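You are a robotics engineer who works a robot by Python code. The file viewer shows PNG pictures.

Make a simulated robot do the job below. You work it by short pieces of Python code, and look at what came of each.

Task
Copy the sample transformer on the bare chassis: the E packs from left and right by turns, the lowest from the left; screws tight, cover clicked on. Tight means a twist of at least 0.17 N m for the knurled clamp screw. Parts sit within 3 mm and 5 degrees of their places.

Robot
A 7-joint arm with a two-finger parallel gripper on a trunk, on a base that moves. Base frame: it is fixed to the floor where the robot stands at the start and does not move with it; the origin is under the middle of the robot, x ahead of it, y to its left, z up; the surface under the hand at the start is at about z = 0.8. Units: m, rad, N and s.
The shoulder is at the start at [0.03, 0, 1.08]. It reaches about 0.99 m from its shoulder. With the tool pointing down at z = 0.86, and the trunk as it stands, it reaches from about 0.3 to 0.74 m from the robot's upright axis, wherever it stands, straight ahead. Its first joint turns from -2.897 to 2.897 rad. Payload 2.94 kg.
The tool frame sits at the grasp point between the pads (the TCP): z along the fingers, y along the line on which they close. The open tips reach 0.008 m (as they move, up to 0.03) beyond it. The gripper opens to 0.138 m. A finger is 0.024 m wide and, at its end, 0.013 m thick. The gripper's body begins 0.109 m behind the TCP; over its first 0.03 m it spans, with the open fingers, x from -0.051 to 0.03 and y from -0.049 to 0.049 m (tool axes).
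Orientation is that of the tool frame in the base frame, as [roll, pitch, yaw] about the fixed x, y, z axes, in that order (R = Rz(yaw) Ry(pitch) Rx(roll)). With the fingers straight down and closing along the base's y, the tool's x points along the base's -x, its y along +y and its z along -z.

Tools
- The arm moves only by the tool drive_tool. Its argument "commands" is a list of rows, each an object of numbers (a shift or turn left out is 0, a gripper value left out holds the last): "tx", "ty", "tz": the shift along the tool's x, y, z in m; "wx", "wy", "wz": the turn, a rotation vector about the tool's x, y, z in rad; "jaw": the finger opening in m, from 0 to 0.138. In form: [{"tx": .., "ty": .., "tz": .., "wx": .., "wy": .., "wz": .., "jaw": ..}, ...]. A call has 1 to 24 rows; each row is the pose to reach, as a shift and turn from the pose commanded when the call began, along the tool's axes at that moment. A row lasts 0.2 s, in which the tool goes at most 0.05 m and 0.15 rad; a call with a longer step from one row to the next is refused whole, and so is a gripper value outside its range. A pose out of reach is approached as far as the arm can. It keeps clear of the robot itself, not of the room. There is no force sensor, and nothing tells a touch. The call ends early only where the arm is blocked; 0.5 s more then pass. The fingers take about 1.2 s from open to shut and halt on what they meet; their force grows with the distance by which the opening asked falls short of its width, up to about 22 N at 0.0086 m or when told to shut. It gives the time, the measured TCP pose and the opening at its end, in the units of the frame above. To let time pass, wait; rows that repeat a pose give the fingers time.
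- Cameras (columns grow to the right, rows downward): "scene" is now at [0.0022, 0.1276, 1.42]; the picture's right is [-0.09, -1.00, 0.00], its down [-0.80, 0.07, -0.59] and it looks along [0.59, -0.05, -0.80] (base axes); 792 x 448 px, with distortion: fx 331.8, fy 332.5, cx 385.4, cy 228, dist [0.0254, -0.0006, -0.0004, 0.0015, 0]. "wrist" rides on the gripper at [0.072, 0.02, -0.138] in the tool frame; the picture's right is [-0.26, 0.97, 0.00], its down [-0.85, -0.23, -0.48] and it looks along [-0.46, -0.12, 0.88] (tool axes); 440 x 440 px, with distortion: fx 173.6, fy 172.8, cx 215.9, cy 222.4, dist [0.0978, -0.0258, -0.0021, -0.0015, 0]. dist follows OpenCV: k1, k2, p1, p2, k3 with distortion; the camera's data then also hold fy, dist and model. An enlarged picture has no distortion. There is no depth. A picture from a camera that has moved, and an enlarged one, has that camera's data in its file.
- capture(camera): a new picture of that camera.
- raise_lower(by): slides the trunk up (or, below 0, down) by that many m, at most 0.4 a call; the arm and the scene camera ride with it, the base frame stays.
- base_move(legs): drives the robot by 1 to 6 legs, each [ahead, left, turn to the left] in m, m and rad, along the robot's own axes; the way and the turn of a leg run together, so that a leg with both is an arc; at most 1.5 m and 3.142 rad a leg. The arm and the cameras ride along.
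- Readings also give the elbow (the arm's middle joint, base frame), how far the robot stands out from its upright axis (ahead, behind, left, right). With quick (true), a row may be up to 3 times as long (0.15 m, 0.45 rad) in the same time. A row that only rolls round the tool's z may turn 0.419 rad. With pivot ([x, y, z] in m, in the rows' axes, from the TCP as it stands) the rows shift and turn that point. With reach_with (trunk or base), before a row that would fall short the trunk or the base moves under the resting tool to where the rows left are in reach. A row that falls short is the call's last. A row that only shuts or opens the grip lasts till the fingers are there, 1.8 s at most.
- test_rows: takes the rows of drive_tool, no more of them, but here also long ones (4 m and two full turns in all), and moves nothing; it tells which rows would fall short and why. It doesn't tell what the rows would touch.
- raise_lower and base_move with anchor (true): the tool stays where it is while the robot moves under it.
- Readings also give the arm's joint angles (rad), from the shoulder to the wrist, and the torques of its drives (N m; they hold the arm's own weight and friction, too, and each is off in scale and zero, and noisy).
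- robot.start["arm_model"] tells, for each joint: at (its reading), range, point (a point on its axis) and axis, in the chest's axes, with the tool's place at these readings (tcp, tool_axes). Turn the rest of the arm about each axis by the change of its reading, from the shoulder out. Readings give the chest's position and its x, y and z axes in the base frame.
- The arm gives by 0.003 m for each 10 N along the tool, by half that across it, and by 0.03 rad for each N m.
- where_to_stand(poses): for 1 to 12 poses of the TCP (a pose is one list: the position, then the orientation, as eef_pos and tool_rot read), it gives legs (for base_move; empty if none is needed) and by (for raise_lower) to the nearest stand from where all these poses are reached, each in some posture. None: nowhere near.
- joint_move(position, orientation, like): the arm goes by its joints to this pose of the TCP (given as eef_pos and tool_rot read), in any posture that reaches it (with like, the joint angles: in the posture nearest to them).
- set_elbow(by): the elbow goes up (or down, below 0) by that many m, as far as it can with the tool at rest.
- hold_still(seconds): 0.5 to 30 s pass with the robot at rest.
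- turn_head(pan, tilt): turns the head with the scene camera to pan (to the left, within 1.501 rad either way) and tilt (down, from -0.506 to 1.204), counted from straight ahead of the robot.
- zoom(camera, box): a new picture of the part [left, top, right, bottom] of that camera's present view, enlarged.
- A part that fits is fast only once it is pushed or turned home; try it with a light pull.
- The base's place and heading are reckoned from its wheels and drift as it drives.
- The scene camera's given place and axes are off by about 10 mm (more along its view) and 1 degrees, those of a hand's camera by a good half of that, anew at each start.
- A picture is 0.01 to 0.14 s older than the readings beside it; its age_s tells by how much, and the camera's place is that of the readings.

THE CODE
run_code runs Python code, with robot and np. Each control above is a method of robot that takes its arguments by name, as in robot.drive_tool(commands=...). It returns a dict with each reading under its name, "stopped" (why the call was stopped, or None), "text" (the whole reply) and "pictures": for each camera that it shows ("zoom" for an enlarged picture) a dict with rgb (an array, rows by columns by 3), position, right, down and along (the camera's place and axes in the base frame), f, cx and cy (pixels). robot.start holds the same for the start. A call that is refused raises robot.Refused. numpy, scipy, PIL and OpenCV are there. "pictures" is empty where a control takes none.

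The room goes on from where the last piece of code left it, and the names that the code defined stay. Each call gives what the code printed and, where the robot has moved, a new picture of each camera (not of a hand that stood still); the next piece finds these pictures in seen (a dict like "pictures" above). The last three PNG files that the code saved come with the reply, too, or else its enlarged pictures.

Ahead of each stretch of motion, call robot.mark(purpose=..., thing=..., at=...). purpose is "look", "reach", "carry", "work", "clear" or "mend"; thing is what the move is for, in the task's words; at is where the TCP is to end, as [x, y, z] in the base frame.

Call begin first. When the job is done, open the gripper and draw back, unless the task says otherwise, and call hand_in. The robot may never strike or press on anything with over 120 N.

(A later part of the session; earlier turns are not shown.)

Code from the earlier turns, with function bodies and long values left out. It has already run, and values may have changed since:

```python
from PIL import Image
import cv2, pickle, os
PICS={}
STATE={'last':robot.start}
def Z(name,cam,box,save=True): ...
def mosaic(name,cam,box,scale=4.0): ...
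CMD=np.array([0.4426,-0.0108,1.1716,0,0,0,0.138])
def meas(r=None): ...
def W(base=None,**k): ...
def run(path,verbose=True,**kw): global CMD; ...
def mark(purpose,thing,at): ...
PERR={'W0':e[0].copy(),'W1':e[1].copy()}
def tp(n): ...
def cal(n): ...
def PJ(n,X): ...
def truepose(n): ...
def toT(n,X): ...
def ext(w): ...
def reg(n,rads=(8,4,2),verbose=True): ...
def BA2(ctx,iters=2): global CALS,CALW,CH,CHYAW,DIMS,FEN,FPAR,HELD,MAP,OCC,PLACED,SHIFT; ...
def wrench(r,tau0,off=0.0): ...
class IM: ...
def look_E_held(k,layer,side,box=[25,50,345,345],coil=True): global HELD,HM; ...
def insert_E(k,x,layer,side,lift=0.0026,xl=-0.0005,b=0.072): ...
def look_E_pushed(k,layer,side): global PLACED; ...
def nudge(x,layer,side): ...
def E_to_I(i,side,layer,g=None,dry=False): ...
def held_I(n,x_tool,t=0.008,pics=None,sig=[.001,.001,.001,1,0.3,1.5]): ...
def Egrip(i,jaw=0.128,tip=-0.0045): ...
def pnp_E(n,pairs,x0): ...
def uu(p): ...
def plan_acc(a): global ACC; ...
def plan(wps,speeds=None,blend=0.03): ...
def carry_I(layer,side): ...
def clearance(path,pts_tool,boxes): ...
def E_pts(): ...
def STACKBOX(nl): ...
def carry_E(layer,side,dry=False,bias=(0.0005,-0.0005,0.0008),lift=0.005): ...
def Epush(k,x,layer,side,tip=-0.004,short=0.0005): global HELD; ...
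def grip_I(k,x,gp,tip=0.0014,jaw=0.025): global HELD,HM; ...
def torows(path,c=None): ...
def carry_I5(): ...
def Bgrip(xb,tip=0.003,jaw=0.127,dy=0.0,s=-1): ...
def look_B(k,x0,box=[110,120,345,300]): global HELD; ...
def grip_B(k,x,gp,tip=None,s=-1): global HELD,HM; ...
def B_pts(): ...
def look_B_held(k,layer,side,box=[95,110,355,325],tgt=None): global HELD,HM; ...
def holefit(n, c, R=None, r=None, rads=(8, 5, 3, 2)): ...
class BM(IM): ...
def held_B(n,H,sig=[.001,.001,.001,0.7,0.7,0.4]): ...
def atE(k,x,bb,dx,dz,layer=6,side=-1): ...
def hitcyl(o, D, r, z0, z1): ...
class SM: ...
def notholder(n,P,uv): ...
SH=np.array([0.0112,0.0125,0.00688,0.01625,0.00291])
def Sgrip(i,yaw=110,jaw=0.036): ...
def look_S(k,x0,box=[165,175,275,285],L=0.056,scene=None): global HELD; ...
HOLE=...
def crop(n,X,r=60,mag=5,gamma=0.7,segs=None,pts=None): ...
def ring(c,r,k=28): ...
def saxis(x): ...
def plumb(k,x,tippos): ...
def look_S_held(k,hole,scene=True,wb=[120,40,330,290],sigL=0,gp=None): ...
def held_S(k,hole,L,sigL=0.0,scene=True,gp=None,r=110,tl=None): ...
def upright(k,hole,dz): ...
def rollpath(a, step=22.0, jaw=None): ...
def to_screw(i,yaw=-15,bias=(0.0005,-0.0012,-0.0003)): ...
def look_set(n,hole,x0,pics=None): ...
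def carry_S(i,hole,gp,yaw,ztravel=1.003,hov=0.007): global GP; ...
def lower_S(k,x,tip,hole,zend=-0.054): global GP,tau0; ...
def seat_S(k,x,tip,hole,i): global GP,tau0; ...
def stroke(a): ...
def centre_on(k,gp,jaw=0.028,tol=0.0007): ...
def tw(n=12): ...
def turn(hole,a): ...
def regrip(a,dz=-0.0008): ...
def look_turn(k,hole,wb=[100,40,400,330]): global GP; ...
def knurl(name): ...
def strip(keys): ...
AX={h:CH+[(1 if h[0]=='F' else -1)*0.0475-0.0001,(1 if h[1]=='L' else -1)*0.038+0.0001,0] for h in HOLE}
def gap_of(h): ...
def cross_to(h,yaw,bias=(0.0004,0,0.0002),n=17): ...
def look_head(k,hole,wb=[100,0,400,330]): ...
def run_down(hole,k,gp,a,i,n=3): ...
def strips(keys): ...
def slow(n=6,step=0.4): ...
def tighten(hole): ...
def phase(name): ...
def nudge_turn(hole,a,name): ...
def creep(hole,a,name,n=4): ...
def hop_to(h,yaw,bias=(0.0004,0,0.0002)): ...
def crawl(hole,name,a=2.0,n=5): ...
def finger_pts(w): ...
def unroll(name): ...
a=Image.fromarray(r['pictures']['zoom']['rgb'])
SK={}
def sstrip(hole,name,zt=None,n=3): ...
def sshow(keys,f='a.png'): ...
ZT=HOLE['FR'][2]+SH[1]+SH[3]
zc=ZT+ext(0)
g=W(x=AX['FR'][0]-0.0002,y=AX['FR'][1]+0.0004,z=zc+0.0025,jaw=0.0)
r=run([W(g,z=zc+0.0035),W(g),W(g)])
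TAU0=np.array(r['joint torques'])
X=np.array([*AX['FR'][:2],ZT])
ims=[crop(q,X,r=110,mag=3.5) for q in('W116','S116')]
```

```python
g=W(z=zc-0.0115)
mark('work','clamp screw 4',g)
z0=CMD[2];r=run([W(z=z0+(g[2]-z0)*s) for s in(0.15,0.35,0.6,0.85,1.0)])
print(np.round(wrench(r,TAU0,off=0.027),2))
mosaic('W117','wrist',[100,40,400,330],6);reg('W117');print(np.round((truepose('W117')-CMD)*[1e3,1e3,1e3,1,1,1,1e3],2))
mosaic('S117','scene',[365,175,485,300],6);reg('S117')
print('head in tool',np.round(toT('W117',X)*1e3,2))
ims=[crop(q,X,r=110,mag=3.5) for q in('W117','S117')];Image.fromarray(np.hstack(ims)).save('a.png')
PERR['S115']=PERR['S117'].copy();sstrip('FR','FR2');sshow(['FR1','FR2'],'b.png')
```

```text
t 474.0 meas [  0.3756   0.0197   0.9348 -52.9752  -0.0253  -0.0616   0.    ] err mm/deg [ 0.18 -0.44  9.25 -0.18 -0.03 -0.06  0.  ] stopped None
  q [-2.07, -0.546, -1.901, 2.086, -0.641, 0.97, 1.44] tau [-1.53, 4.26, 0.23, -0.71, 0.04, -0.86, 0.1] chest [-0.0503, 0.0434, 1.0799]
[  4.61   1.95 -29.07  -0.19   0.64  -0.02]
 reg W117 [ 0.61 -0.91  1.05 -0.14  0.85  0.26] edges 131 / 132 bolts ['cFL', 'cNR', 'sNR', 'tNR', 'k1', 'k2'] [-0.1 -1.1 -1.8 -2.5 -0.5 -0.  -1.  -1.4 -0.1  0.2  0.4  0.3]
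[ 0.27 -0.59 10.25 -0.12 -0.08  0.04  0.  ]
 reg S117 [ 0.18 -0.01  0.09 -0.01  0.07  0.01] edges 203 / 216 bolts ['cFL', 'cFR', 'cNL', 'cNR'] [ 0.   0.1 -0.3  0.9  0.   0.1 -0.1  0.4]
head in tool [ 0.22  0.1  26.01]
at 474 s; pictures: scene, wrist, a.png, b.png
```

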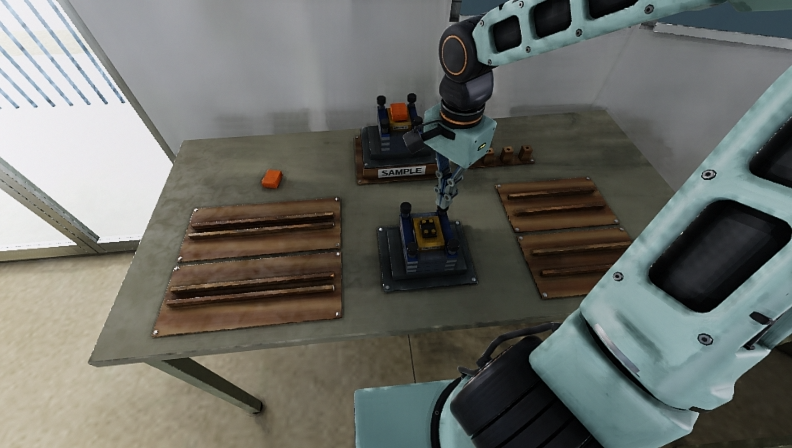

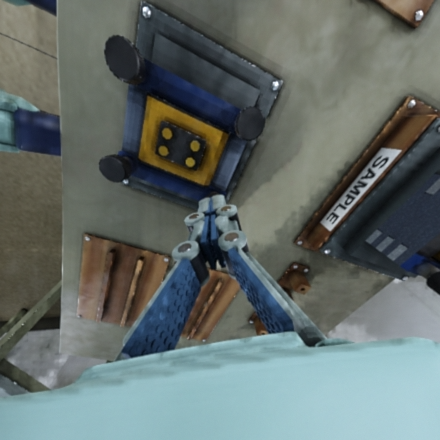

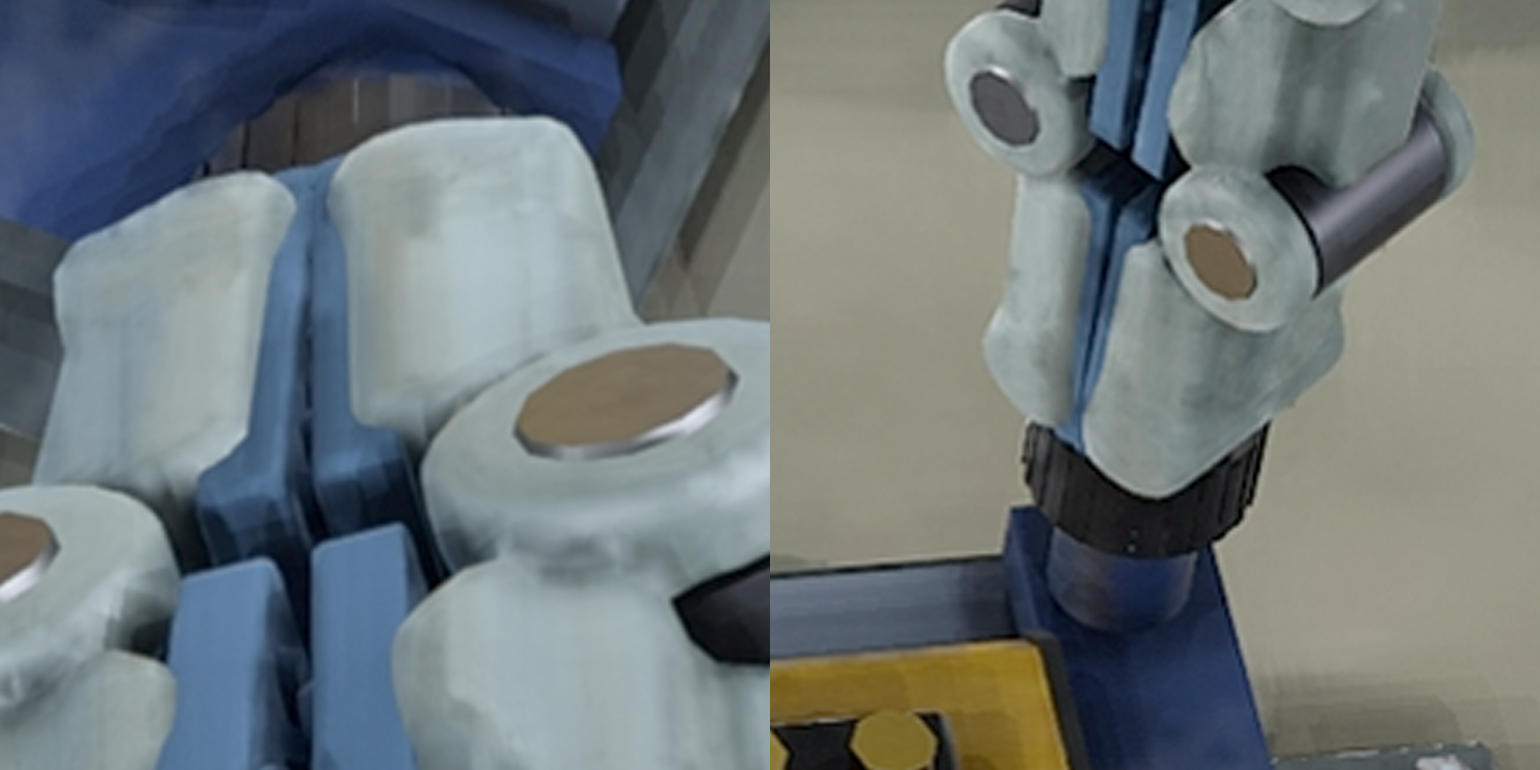

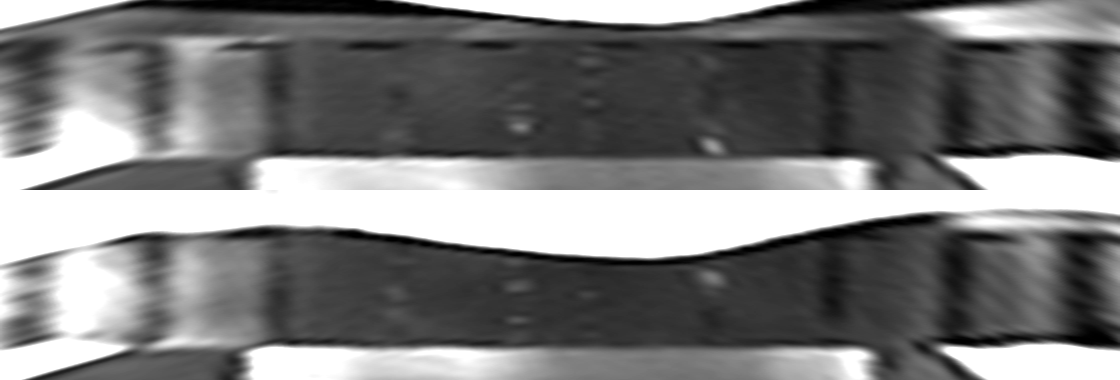

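```python
def sphase(name,lo=-62,hi=62):
    im=SK[name];a=np.arange(-70,70,0.25);pr=im[85:135].mean(0)
    from scipy.ndimage import gaussian_filter1d as gf
    d=np.log(gf(pr,2))-gf(np.log(pr),18);d=np.clip(d,-0.35,0.12);sel=(a>lo)&(a<hi)&(np.abs(a)>18)
    return (np.degrees(np.angle(-((d-d[sel].mean())*np.exp(2j*np.pi*a/15))[sel].mean()))/24)%15
print([(k,round(sphase(k),2)) for k in SK])
def pturn(hole,a,name,n=5,dz=0.0,prev=None):
    r=run([W(dyaw=-a*(j+1)/n,dz=dz*min(1,(j+1)/3)) for j in range(n)],verbose=False);sstrip(hole,name)
    print('  ',name,'t',r['time'],'tau7',r['joint torques'][6],'lag',np.round((meas(r)-CMD)*[1e3,1e3,1e3,1,1,1,1e3],2),'phase',round(sphase(name),2),'wrench',np.round(wrench(r,TAU0,off=0.027),2),'q7',r['joint angles'][6]);return r
r=pturn('FR',6,'FR3');sshow(['FR2','FR3'],'b.png')
```

```text
[('NL0', np.float64(2.75)), ('NR0', np.float64(2.17)), ('FR0', np.float64(9.19)), ('FL0', np.float64(7.4)), ('FR1', np.float64(6.87)), ('FR2', np.float64(6.74))]
   FR3 t 475.3 tau7 0.31 lag [-0.12 -0.44  9.25  0.27 -0.07 -0.22  0.  ] phase 6.31 wrench [  0.84   2.16 -26.73  -0.08  -0.55  -0.23] q7 1.52
at 475 s; pictures: scene, wrist, b.png
```

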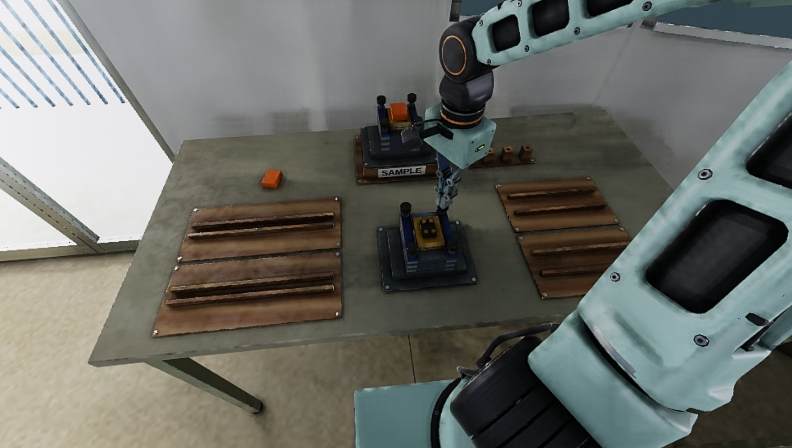

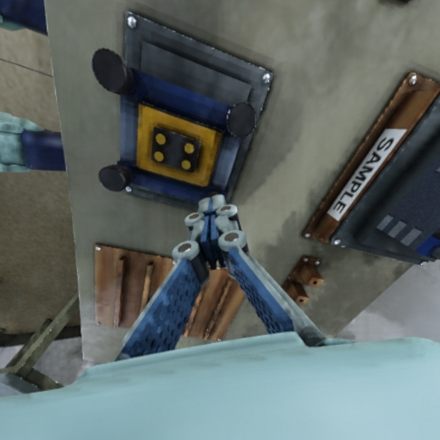

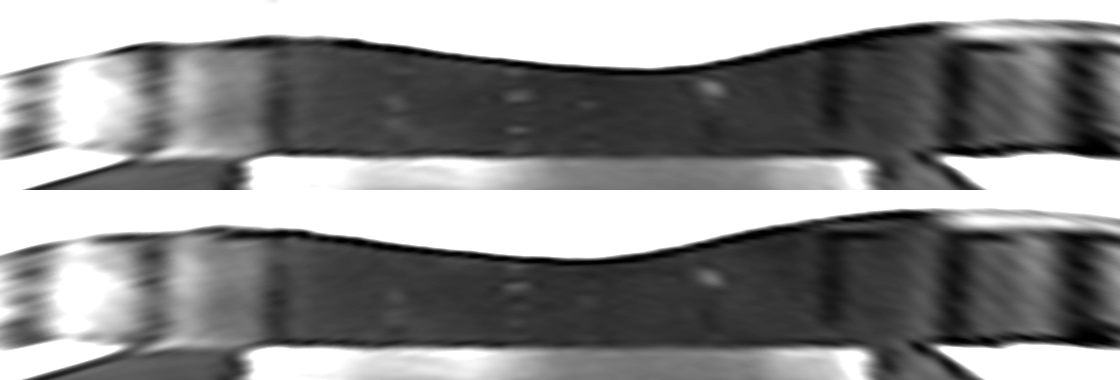

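```python
r=pturn('FR',8,'FR4',n=6,dz=-0.004);sshow(['FR2','FR3','FR4'],'b.png')
```

```text
FR4 t 476.6 tau7 0.37 lag [-0.12 -0.44 13.25  0.82 -0.27  0.04  0.  ] phase 4.53 wrench [  0.03   1.2  -35.8    0.31  -1.2   -0.29] q7 1.628
at 477 s; pictures: scene, wrist, b.png
```

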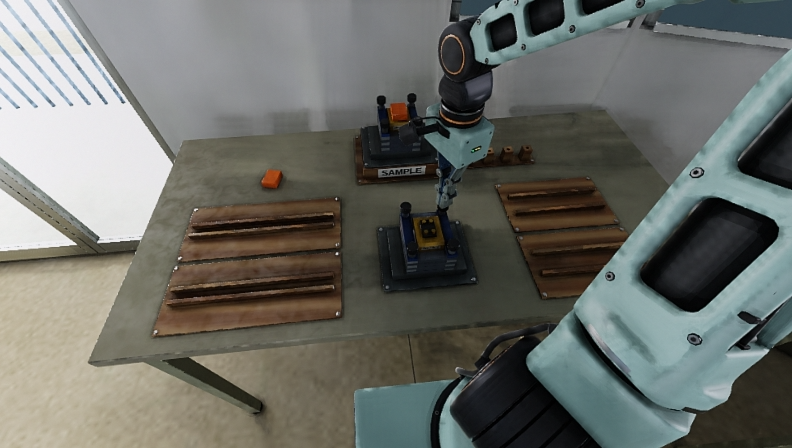

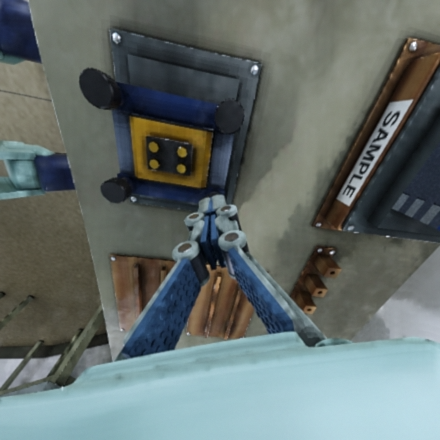

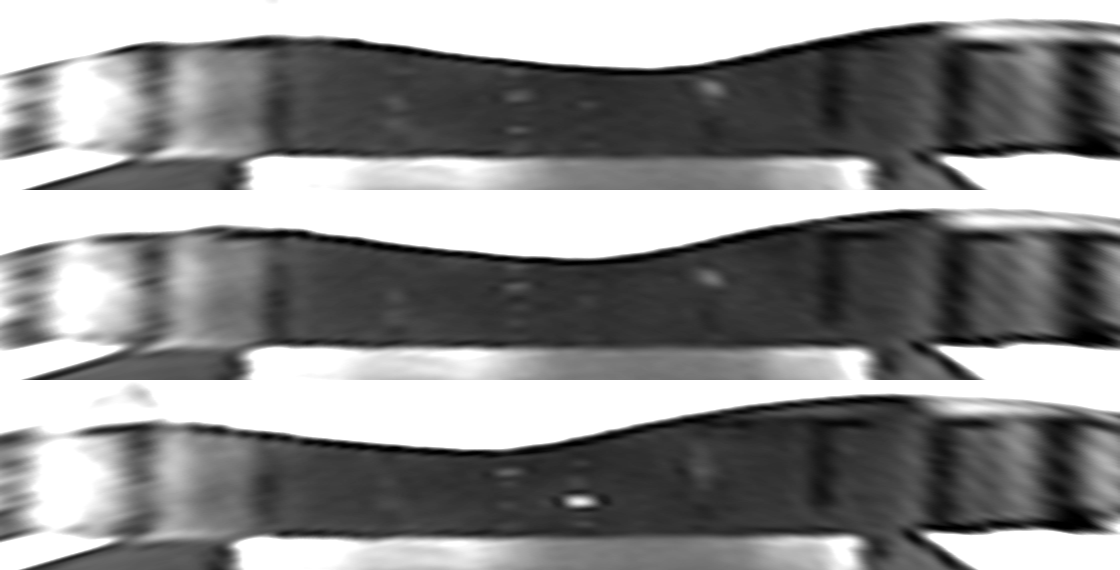

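```python
_ss0=sstrip
def sstrip(hole,name,zt=None,n=3):
    mosaic('S115','scene',[365,175,485,300],6);reg('S115',verbose=False);return _ss0(hole,name,zt,n)
sstrip('FR','FR4b');print(sphase('FR4b'),PERR['S115']*1e3)
for h in('NL','NR'): sstrip(h,h+'1');print(h,sphase(h+'0'),sphase(h+'1'))
sshow(['FR1','FR2','FR4b','NL0','NL1'],'b.png')
```

```text
6.362410155514671 [ 0.1481 -0.0755  0.105  -0.1277  0.18   -0.0475]
NL 2.7451405970088154 2.0390887364467107
NR 2.172718792779581 1.4696166333232539
at 477 s; pictures: b.png
```

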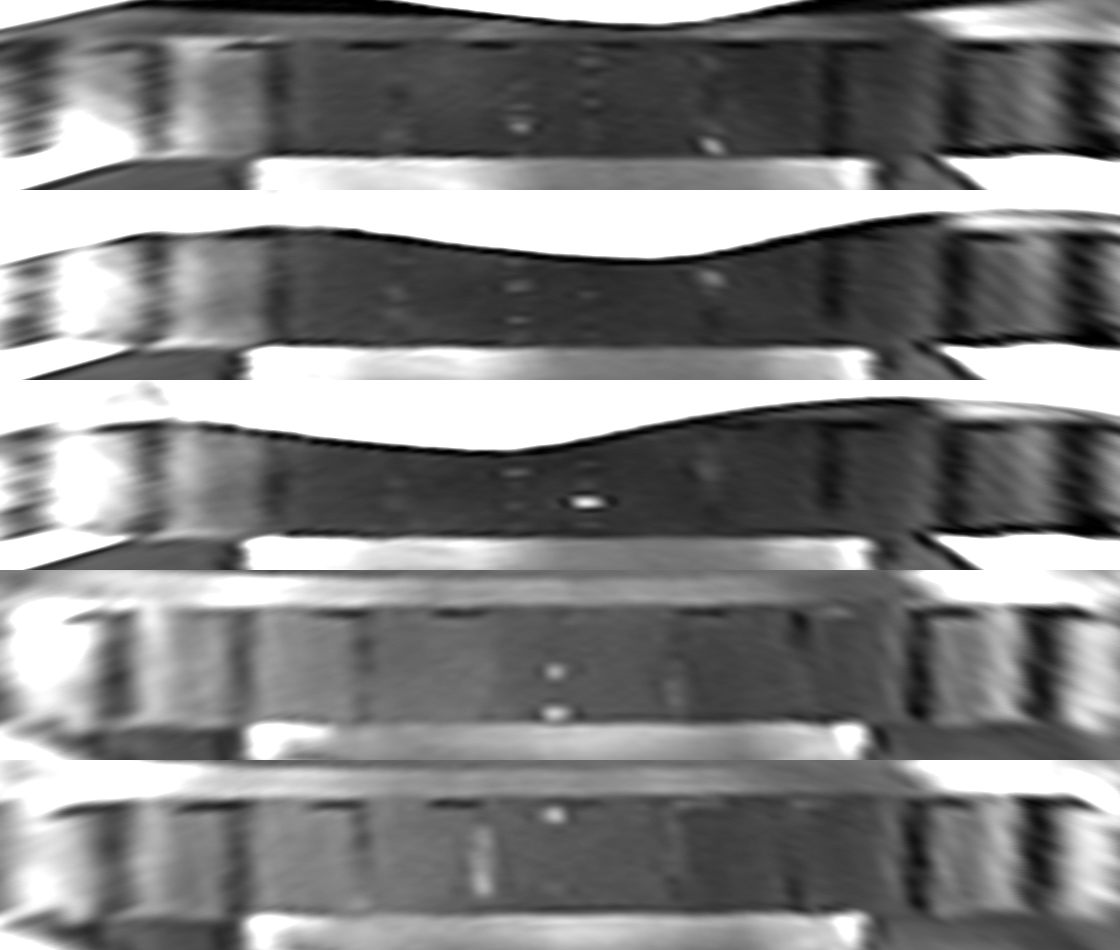

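```python
r=pturn('FR',8,'FR5',n=6,dz=-0.0045);sshow(['FR2','FR4b','FR5'],'b.png')
```

```text
FR5 t 478.0 tau7 0.46 lag [-0.32 -0.44 17.65  1.2  -0.26 -0.35  0.  ] phase 5.51 wrench [  1.92   1.81 -46.74   0.39  -0.73  -0.38] q7 1.744
at 478 s; pictures: scene, wrist, b.png
```

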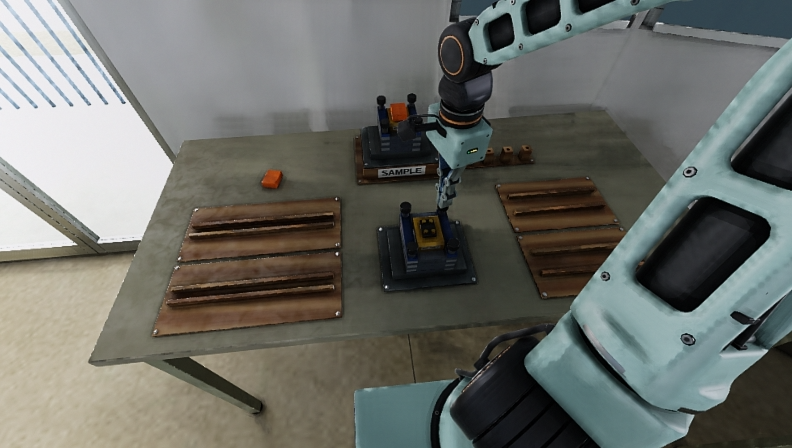

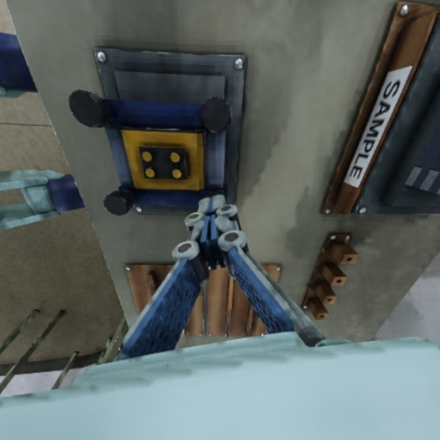

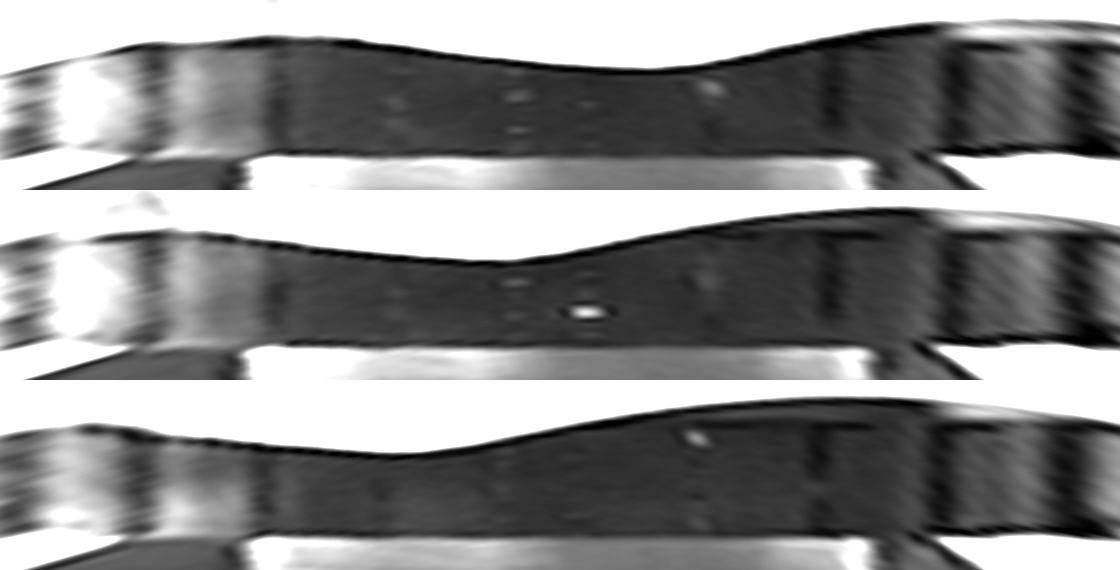

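```python
r=pturn('FR',10,'FR6',n=7,dz=-0.005);sshow(['FR4b','FR5','FR6'],'b.png')
```

```text
t 479.2 meas [  0.3794   0.0179   0.935  -77.2687  -0.1751  -0.0048   0.    ] err mm/deg [ 3.98 -2.24 22.95  7.53 -0.18 -0.    0.  ] stopped stopped in row 4: the arm was blocked; the commanded pose is now the measured one
  q [-2.131, -0.478, -1.997, 2.075, -0.553, 0.935, 1.789] tau [-1.02, 9.28, 3.11, -3.89, 0.43, 0.28, 0.11] chest [-0.0485, 0.0437, 1.078]
time: 479.2
eef_pos: [0.3794, 0.0179, 0.935]
tool_rot: [-3.141, 0.003, 1.793]
gripper_width: 0.0
joint angles: [-2.131, -0.478, -1.997, 2.075, -0.553, 0.935, 1.789]
joint torques: [-1.02, 9.28, 3.11, -3.89, 0.43, 0.28, 0.11]
elbow: [0.1006, -0.0941, 1.3922]
joints allow a turn about the tool's z of: [1.396, -5.236]
trunk travel left (down, up): [-0.3, 0.153]
robot x, y, heading: [-0.0503, 0.045, -0.001]
stands out: [0.482, 0.283, 0.283, 0.283]
chest position: [-0.0485, 0.0437, 1.078]
chest axes: [[1.0, -0.0003, 0.0002], [0.0003, 1.0, 0.0001], [-0.0002, -0.0001, 1.0]]
head pan, tilt: [-0.089, 0.935]
stopped in row 4: the arm was blocked; the commanded pose is now the measured one
Traceback (most recent call last):
  File "code200", line 1, in <module>
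    r=pturn('FR',10,'FR6',n=7,dz=-0.005);sshow(['FR4b','FR5','FR6'],'b.png')
  File "code196", line 8, in pturn
    r=run([W(dyaw=-a*(j+1)/n,dz=dz*min(1,(j+1)/3)) for j in range(n)],verbose=False);sstrip(hole,name)
  File "code10", line 64, in run
    report(r);print(r['text']);raise RuntimeError('stopped: '+str(r['stopped']))
                               ^^^^^^^^^^^^^^^^^^^^^^^^^^^^^^^^^^^^^^^^^^^^^^^^^
RuntimeError: stopped: stopped in row 4: the arm was blocked; the commanded pose is now the measured one
at 479 s; pictures: scene, wrist
```

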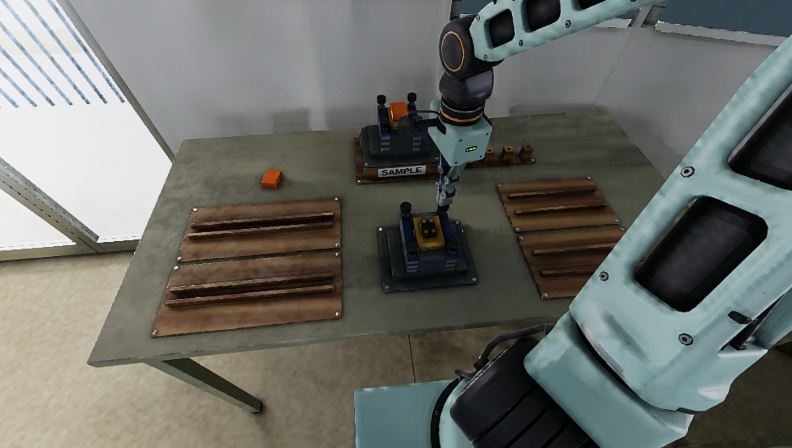

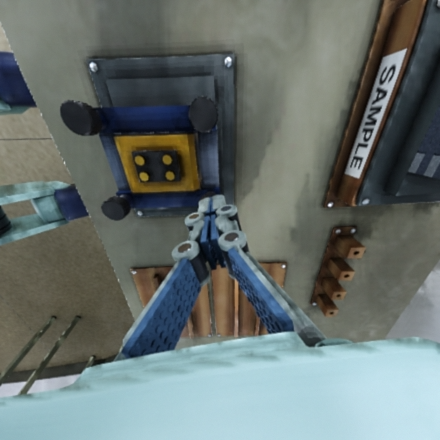

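```python
CMD=meas();CMD[6]=0.0;print(CMD)
sstrip('FR','FR6');print(sphase('FR6'));sshow(['FR4b','FR5','FR6'],'b.png')
mosaic('W118','wrist',[100,40,400,330],6);reg('W118');print(np.round((truepose('W118')-CMD)*[1e3,1e3,1e3,1,1,1,1e3],2))
mosaic('S118','scene',[365,175,485,300],6);reg('S118')
print('head in tool',np.round(toT('W118',X)*1e3,2))
ims=[crop(q,X,r=110,mag=3.5) for q in('W118','S118')];Image.fromarray(np.hstack(ims)).save('a.png')
for h,k in(('NL','NL1'),('NR','NR1'),('FR','FR6'),('FL','FL0')):
    C,_=cal('S118');a0=np.degrees(np.arctan2(C[1]-AX[h][1],C[0]-AX[h][0]));print(h,(a0+sphase(k))%15)
```

```text
[  0.3794   0.0179   0.935  -77.2687  -0.1751  -0.0048   0.    ]
1.3896839008268207
 reg W118 [ 0.42  0.29  0.64  0.5   1.31 -0.81] edges 142 / 147 bolts ['cFL', 'cNR', 'sNR', 'tNR', 'i1', 'k1', 'k2', 'i8'] [-0.9 -0.8  0.2  0.2 -0.7  0.4 -1.5 -0.6 -0.1  0.5 -0.7  0.3  0.1 -0.1  0.1 -0.1]
[ 0.5   1.11  0.93 -0.1  -0.01  0.14  0.  ]
 reg S118 [ 0.14 -0.04  0.05 -0.07  0.15  0.05] edges 202 / 219 bolts ['cFL', 'cFR', 'cNL', 'cNR'] [-0.1 -0.  -0.5  0.6  0.2  0.2  0.2  0.2]
head in tool [ 1.71 -3.94 26.15]
NL 4.174516232648784
NR 6.7253766057061455
FR 11.738028982516312
FL 12.36126078808698
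at 479 s; pictures: b.png, a.png
```

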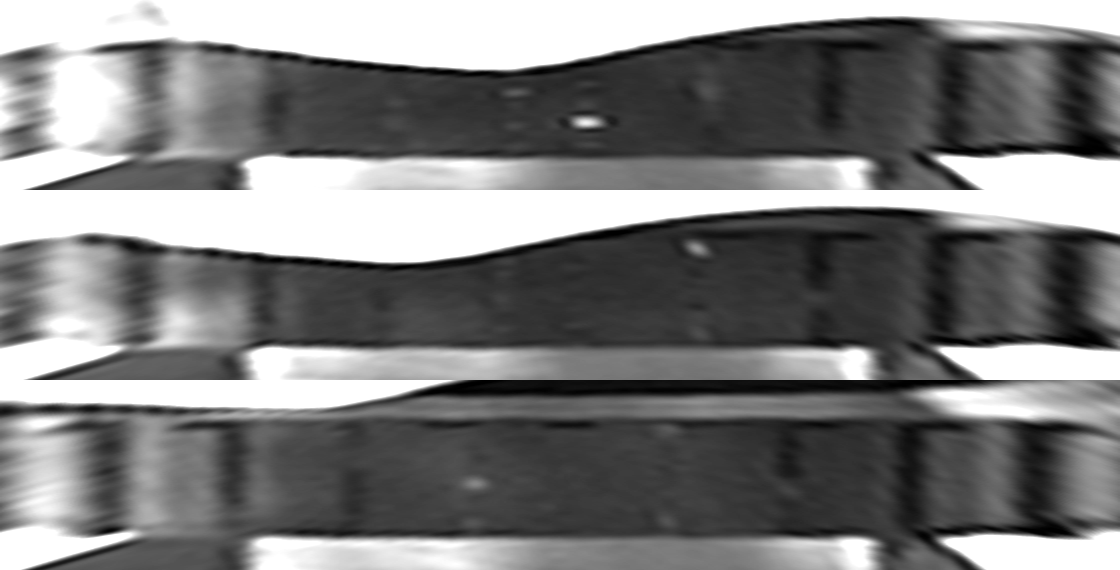

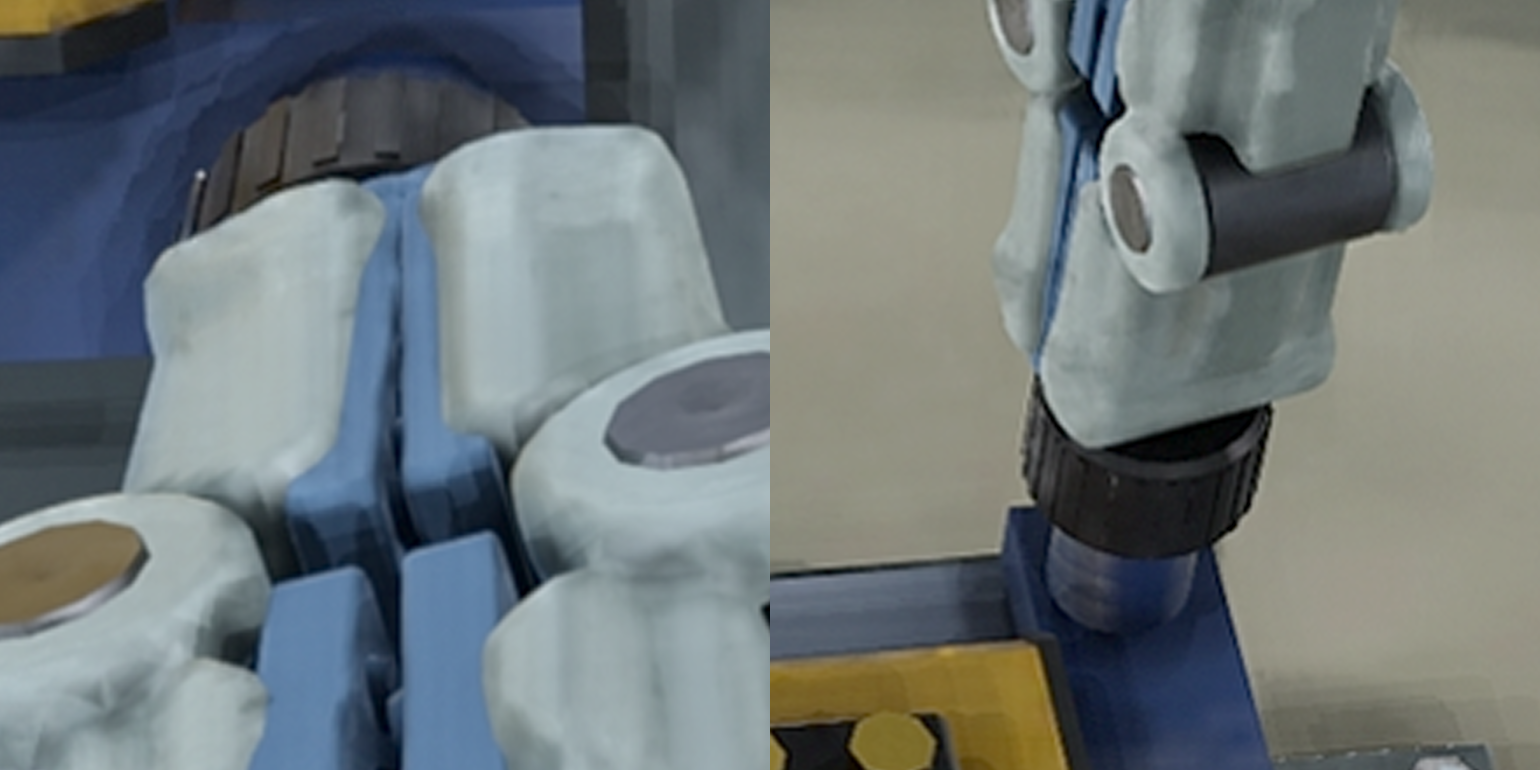

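```python
HZ=0.018
h='FL';yaw=165;bias=np.array((0.0004,0,0.0002));n=15
zt=HOLE[h][2]+SH[1]+SH[3]+gap_of(h)
g=W(p=np.array([AX[h][0],AX[h][1],zt-0.0115+ext(0.022)])-bias,yaw=yaw,tx=0,ty=0,jaw=0.033)
c=W();ge=W(g,yaw=c[3],jaw=0);pp=plan([W(c,z=0.956),W(ge,z=0.956),ge],[0.006,0.0075,0.004],[0.010,0.010])
s=np.linspace(0,1,n+1)[1:];s=0.7*s+0.3*(3*s**2-2*s**3)
pp=np.vstack([c,pp]);p=np.stack([np.interp(s*(len(pp)-1),np.arange(len(pp)),pp[:,j]) for j in range(7)],1)
w=np.ones(n);w[0]=0.0;w[1]=0.5;w[-2]=0.7;w[-1]=0.25;p[:,3]=c[3]+np.cumsum(w)/w.sum()*(yaw-c[3]);p[:,6]=np.clip((np.arange(n)-1)*0.011,0,0.033)
print(np.round(p,4));print(robot.test_rows(commands=torows(p))['text'])
```

```text
[[  0.3794   0.0179   0.9395 -77.2687  -0.1751  -0.0048   0.    ]
 [  0.3794   0.018    0.9462 -67.5391  -0.1748  -0.0048   0.    ]
 [  0.3792   0.0207   0.9529 -48.0797  -0.1688  -0.0046   0.011 ]
 [  0.3788   0.0288   0.9559 -28.6204  -0.1505  -0.0041   0.022 ]
 [  0.3783   0.0391   0.956   -9.161   -0.1274  -0.0035   0.033 ]
 [  0.3777   0.0498   0.956   10.2983  -0.1034  -0.0028   0.033 ]
 [  0.3771   0.0607   0.956   29.7576  -0.0788  -0.0021   0.033 ]
 [  0.3765   0.0717   0.956   49.217   -0.0541  -0.0015   0.033 ]
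 [  0.3759   0.0826   0.956   68.6763  -0.0296  -0.0008   0.033 ]
 [  0.3754   0.092    0.954   88.1356  -0.0084  -0.0002   0.033 ]
 [  0.3752   0.0955   0.9483 107.595   -0.0005  -0.       0.033 ]
 [  0.3752   0.0957   0.9429 127.0543   0.       0.       0.033 ]
 [  0.3752   0.0957   0.938  146.5136   0.       0.       0.033 ]
 [  0.3752   0.0957   0.9336 160.1352   0.       0.       0.033 ]
 [  0.3752   0.0957   0.9302 165.       0.       0.       0.033 ]]
every row is in reach
at 479 s; pictures: scene, wrist
```

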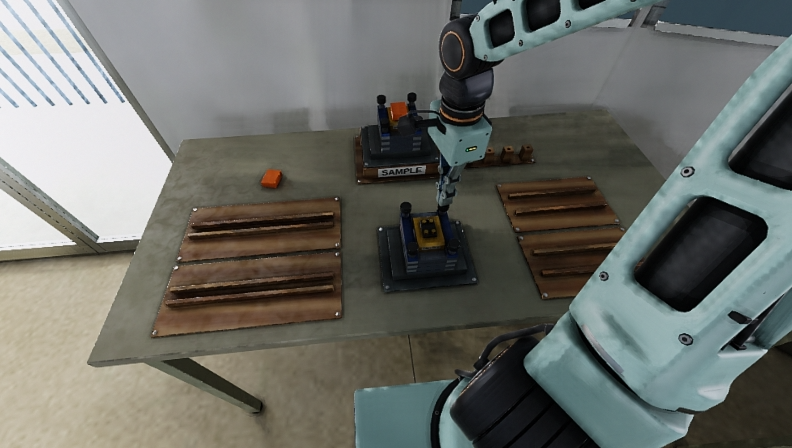

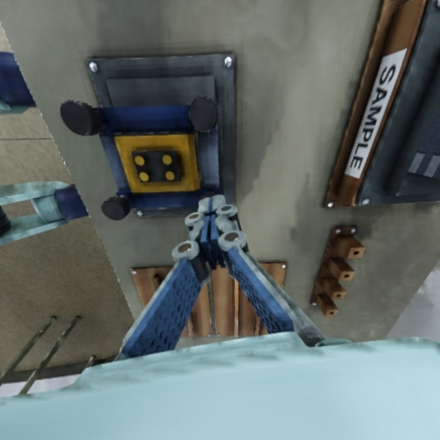

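```python
mark('reach','clamp screw 2',g)
r=run(p,quick=True)
x,gp=look_head('119','FL',[100,40,400,330])
print(r['text'])
```

```text
t 482.6 meas [  0.3742   0.0961   0.927  164.9885  -0.1435   0.0385   0.0331] err mm/deg [-1.02  0.36 -3.24 -0.01 -0.14  0.04  0.1 ] stopped None
  q [-2.185, -1.182, -1.452, 2.093, -1.176, 1.478, -1.737] tau [-0.33, 14.25, 8.67, -3.42, 0.13, 0.15, 0.0] chest [-0.049, 0.044, 1.0789]
 reg W119 [-0.69  0.07 -0.09  0.44  0.57 -1.31] edges 162 / 209 bolts ['cFL', 'cFR', 'cNL', 'cNR', 'eFR2', 'eNR', 'eNR2'] [-0.1  1.3 -0.2  1.7 -0.6 -0.4 -0.2  0.7  0.4  0.2 -0.1  0.4 -0.9 -0.1]
 true-cmd [-0.77  1.8  -1.96 -0.12 -0.13  0.07  0.1 ]
 reg S119 [ 0.19  0.04  0.08  0.07 -0.01  0.03] edges 192 / 206 bolts ['cFL', 'cFR', 'cNL', 'cNR'] [ 0.1  0.2 -0.2  0.5  0.1  0.4 -0.2  0.4]
  score 95 of 136
  FL head off [ 0.07  0.3  31.49] gap 2.74
 head in tool [ 1.77  1.35 15.76] depth 13.62 predicted gap 2.77
time: 482.6
eef_pos: [0.3742, 0.0961, 0.927]
tool_rot: [3.139, 0.0, -0.262]
gripper_width: 0.0331
joint angles: [-2.185, -1.182, -1.452, 2.093, -1.176, 1.478, -1.737]
joint torques: [-0.33, 14.25, 8.67, -3.42, 0.13, 0.15, 0.0]
elbow: [0.1989, -0.2055, 1.2185]
joints allow a turn about the tool's z of: [5.411, -1.222]
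trunk travel left (down, up): [-0.3, 0.153]
robot x, y, heading: [-0.0504, 0.045, -0.001]
stands out: [0.512, 0.283, 0.283, 0.32]
chest position: [-0.049, 0.044, 1.0789]
chest axes: [[1.0, -0.0003, -0.0001], [0.0003, 1.0, -0.0001], [0.0001, 0.0001, 1.0]]
head pan, tilt: [-0.089, 0.935]
at 483 s; pictures: scene, wrist, a.png
```

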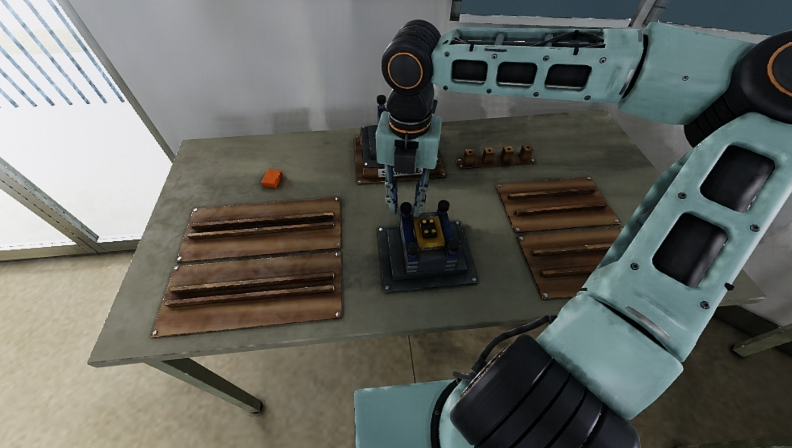

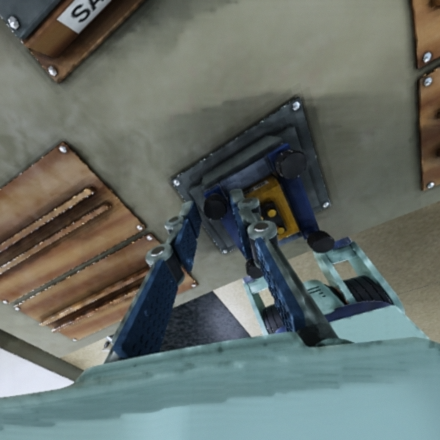

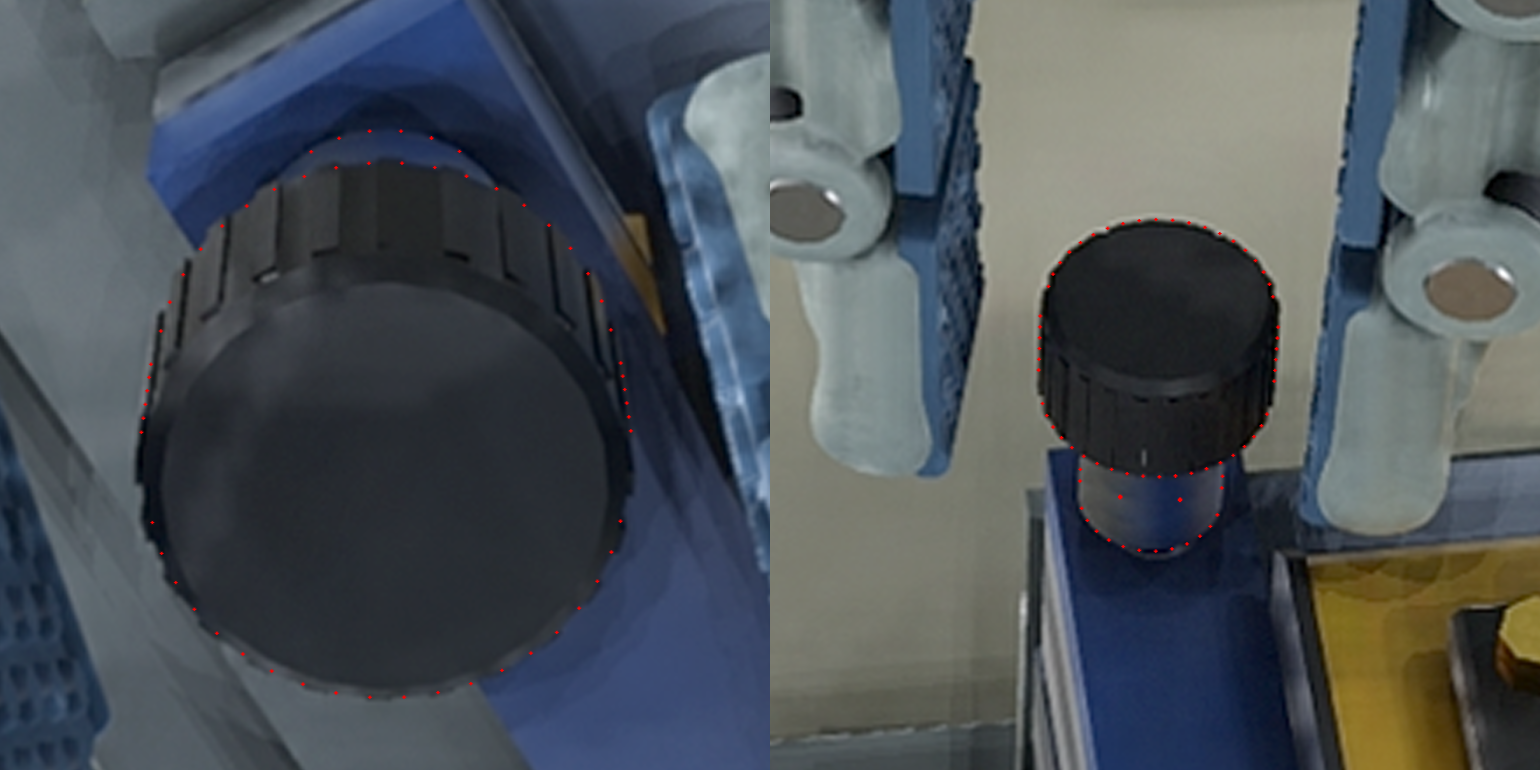

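```python
CMD[:3]=truepose('W119')[:3]+[-0.0002,0.0002,-0.0002]*np.ones(3);print(CMD)
a=303
d=np.array([x[0],x[1],0])-np.array([CMD[0],CMD[1],0]);print(d)
print(robot.test_rows(commands=torows(rollpath(-a)))['text'])
T,R=tp('W119');d=R@np.array([gp[0],gp[1],0])*0.8;print(d)
mark('work','clamp screw 2',W(dz=-0.002))
run([W(dx=d[0],dy=d[1],dz=0.0012,jaw=0.029)],verbose=False);run([W(jaw=0.0)])
for j in range(3):
    if j: regrip(a,dz=-0.00085)
    r=turn('FL',a)
    if r['joint torques'][6]>0.17: print('twist is up early');break
print(r['text'])
```

```text
[  0.3743   0.0977   0.9281 165.       0.       0.       0.033 ]
[ 0.0015 -0.002   0.    ]
every row is in reach
[ 0.0011 -0.0014  0.    ]
t 483.9 meas [  0.3762   0.0951   0.9291 164.9885  -0.2542   0.0682   0.0217] err mm/deg [ 0.86 -1.23 -0.18 -0.01 -0.25  0.07 21.7 ] stopped None
  q [-2.185, -1.182, -1.452, 2.087, -1.175, 1.482, -1.744] tau [-0.31, 14.11, 8.89, -3.43, 0.09, -0.09, -0.01] chest [-0.049, 0.0439, 1.0789]
t 487.8 meas [   0.3756    0.0955    0.9277 -138.4032   -0.1015    0.0632    0.0217] err mm/deg [ 0.26 -0.83 -1.58 -0.4  -0.1   0.06 21.7 ] stopped None
  q [-2.489, -0.38, -2.229, 2.089, -0.401, 0.855, 2.911] tau [-1.73, 14.75, 4.92, -9.73, 0.33, -0.26, 0.08] chest [-0.0485, 0.0439, 1.0793]
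   FL turned 619 tau7 0.08 yaw err -0.4 width 0.0217 z 0.9277
  regripped: width 0.0221 tau7 0.07 q7 -1.758
t 497.0 meas [   0.3752    0.0949    0.9273 -138.6894   -0.2629    0.0741    0.0221] err mm/deg [-0.14 -1.43 -1.13 -0.69 -0.26  0.07 22.1 ] stopped None
  q [-2.501, -0.375, -2.244, 2.091, -0.396, 0.85, 2.911] tau [-1.8, 12.71, 3.87, -8.33, 0.6, -0.34, 0.1] chest [-0.0489, 0.0437, 1.0793]
   FL turned 922 tau7 0.1 yaw err -0.69 width 0.0221 z 0.9273
  regripped: width 0.0214 tau7 0.05 q7 -1.74
t 505.2 meas [   0.3763    0.0958    0.9268 -138.0592   -0.2976    0.1947    0.0214] err mm/deg [ 0.96 -0.53 -0.78 -0.06 -0.3   0.19 21.4 ] stopped None
  q [-2.515, -0.374, -2.26, 2.089, -0.389, 0.85, 2.896] tau [-0.09, 12.3, 3.16, -7.8, 0.16, -0.05, 0.04] chest [-0.0495, 0.0438, 1.0792]
   FL turned 1225 tau7 0.04 yaw err -0.06 width 0.0214 z 0.9268
time: 505.2
eef_pos: [0.3763, 0.0958, 0.9268]
tool_rot: [3.14, 0.006, 0.732]
gripper_width: 0.0214
joint angles: [-2.515, -0.374, -2.26, 2.089, -0.389, 0.85, 2.896]
joint torques: [-0.09, 12.3, 3.16, -7.8, 0.16, -0.05, 0.04]
elbow: [0.1219, -0.0249, 1.4069]
joints allow a turn about the tool's z of: [0.175, -6.283]
trunk travel left (down, up): [-0.3, 0.153]
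robot x, y, heading: [-0.0504, 0.045, -0.001]
stands out: [0.514, 0.283, 0.283, 0.283]
chest position: [-0.0495, 0.0438, 1.0792]
chest axes: [[1.0, -0.0003, -0.0003], [0.0003, 1.0, -0.0001], [0.0003, 0.0001, 1.0]]
head pan, tilt: [-0.089, 0.935]
at 505 s; pictures: scene, wrist
```

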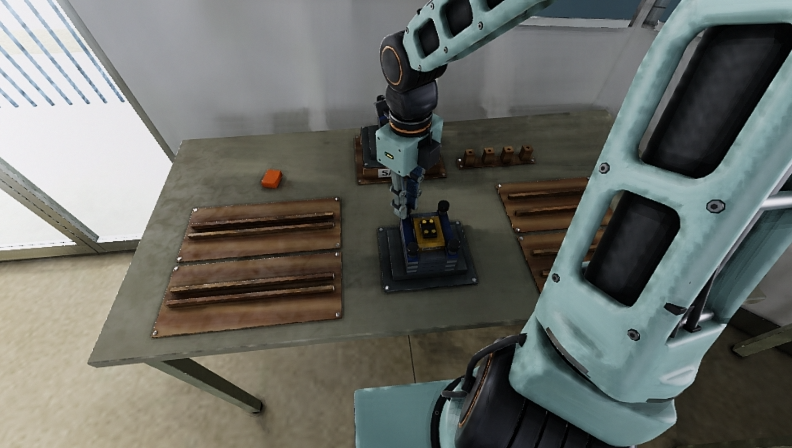

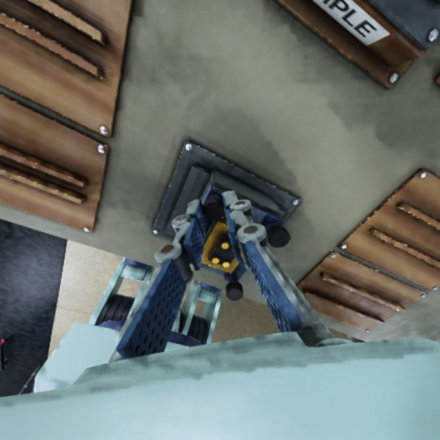

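```python
regrip(303,dz=-0.0006)
r=turn('FL',135)
hh=unroll('L0');STATE['ph']=phase('L0');print(hh*1e3,STATE['ph'])
sstrip('FL','FL1');print(sphase('FL1'));sshow(['FL0','FL1'],'b.png')
ims=crop('S115',np.array([*AX['FL'][:2],0.895]),r=110,mag=5);Image.fromarray(ims).save('a.png')
```

```text
regripped: width 0.0219 tau7 0.06 q7 -1.738
t 511.9 meas [ 0.3762  0.0965  0.9262 29.7704  0.0843 -0.2158  0.0219] err mm/deg [ 0.86  0.17 -0.78 -0.23  0.08 -0.22 21.9 ] stopped None
  q [-2.187, -0.777, -1.709, 2.093, -0.885, 1.112, 0.394] tau [-0.75, 12.67, 6.43, -4.9, 0.53, 0.54, 0.08] chest [-0.0493, 0.0442, 1.0785]
   FL turned 1360 tau7 0.08 yaw err -0.23 width 0.0219 z 0.9262
[ 0.7887  0.1564 17.7479] 10.956064729543705
11.273770876125282
at 512 s; pictures: scene, wrist, b.png, a.png
```

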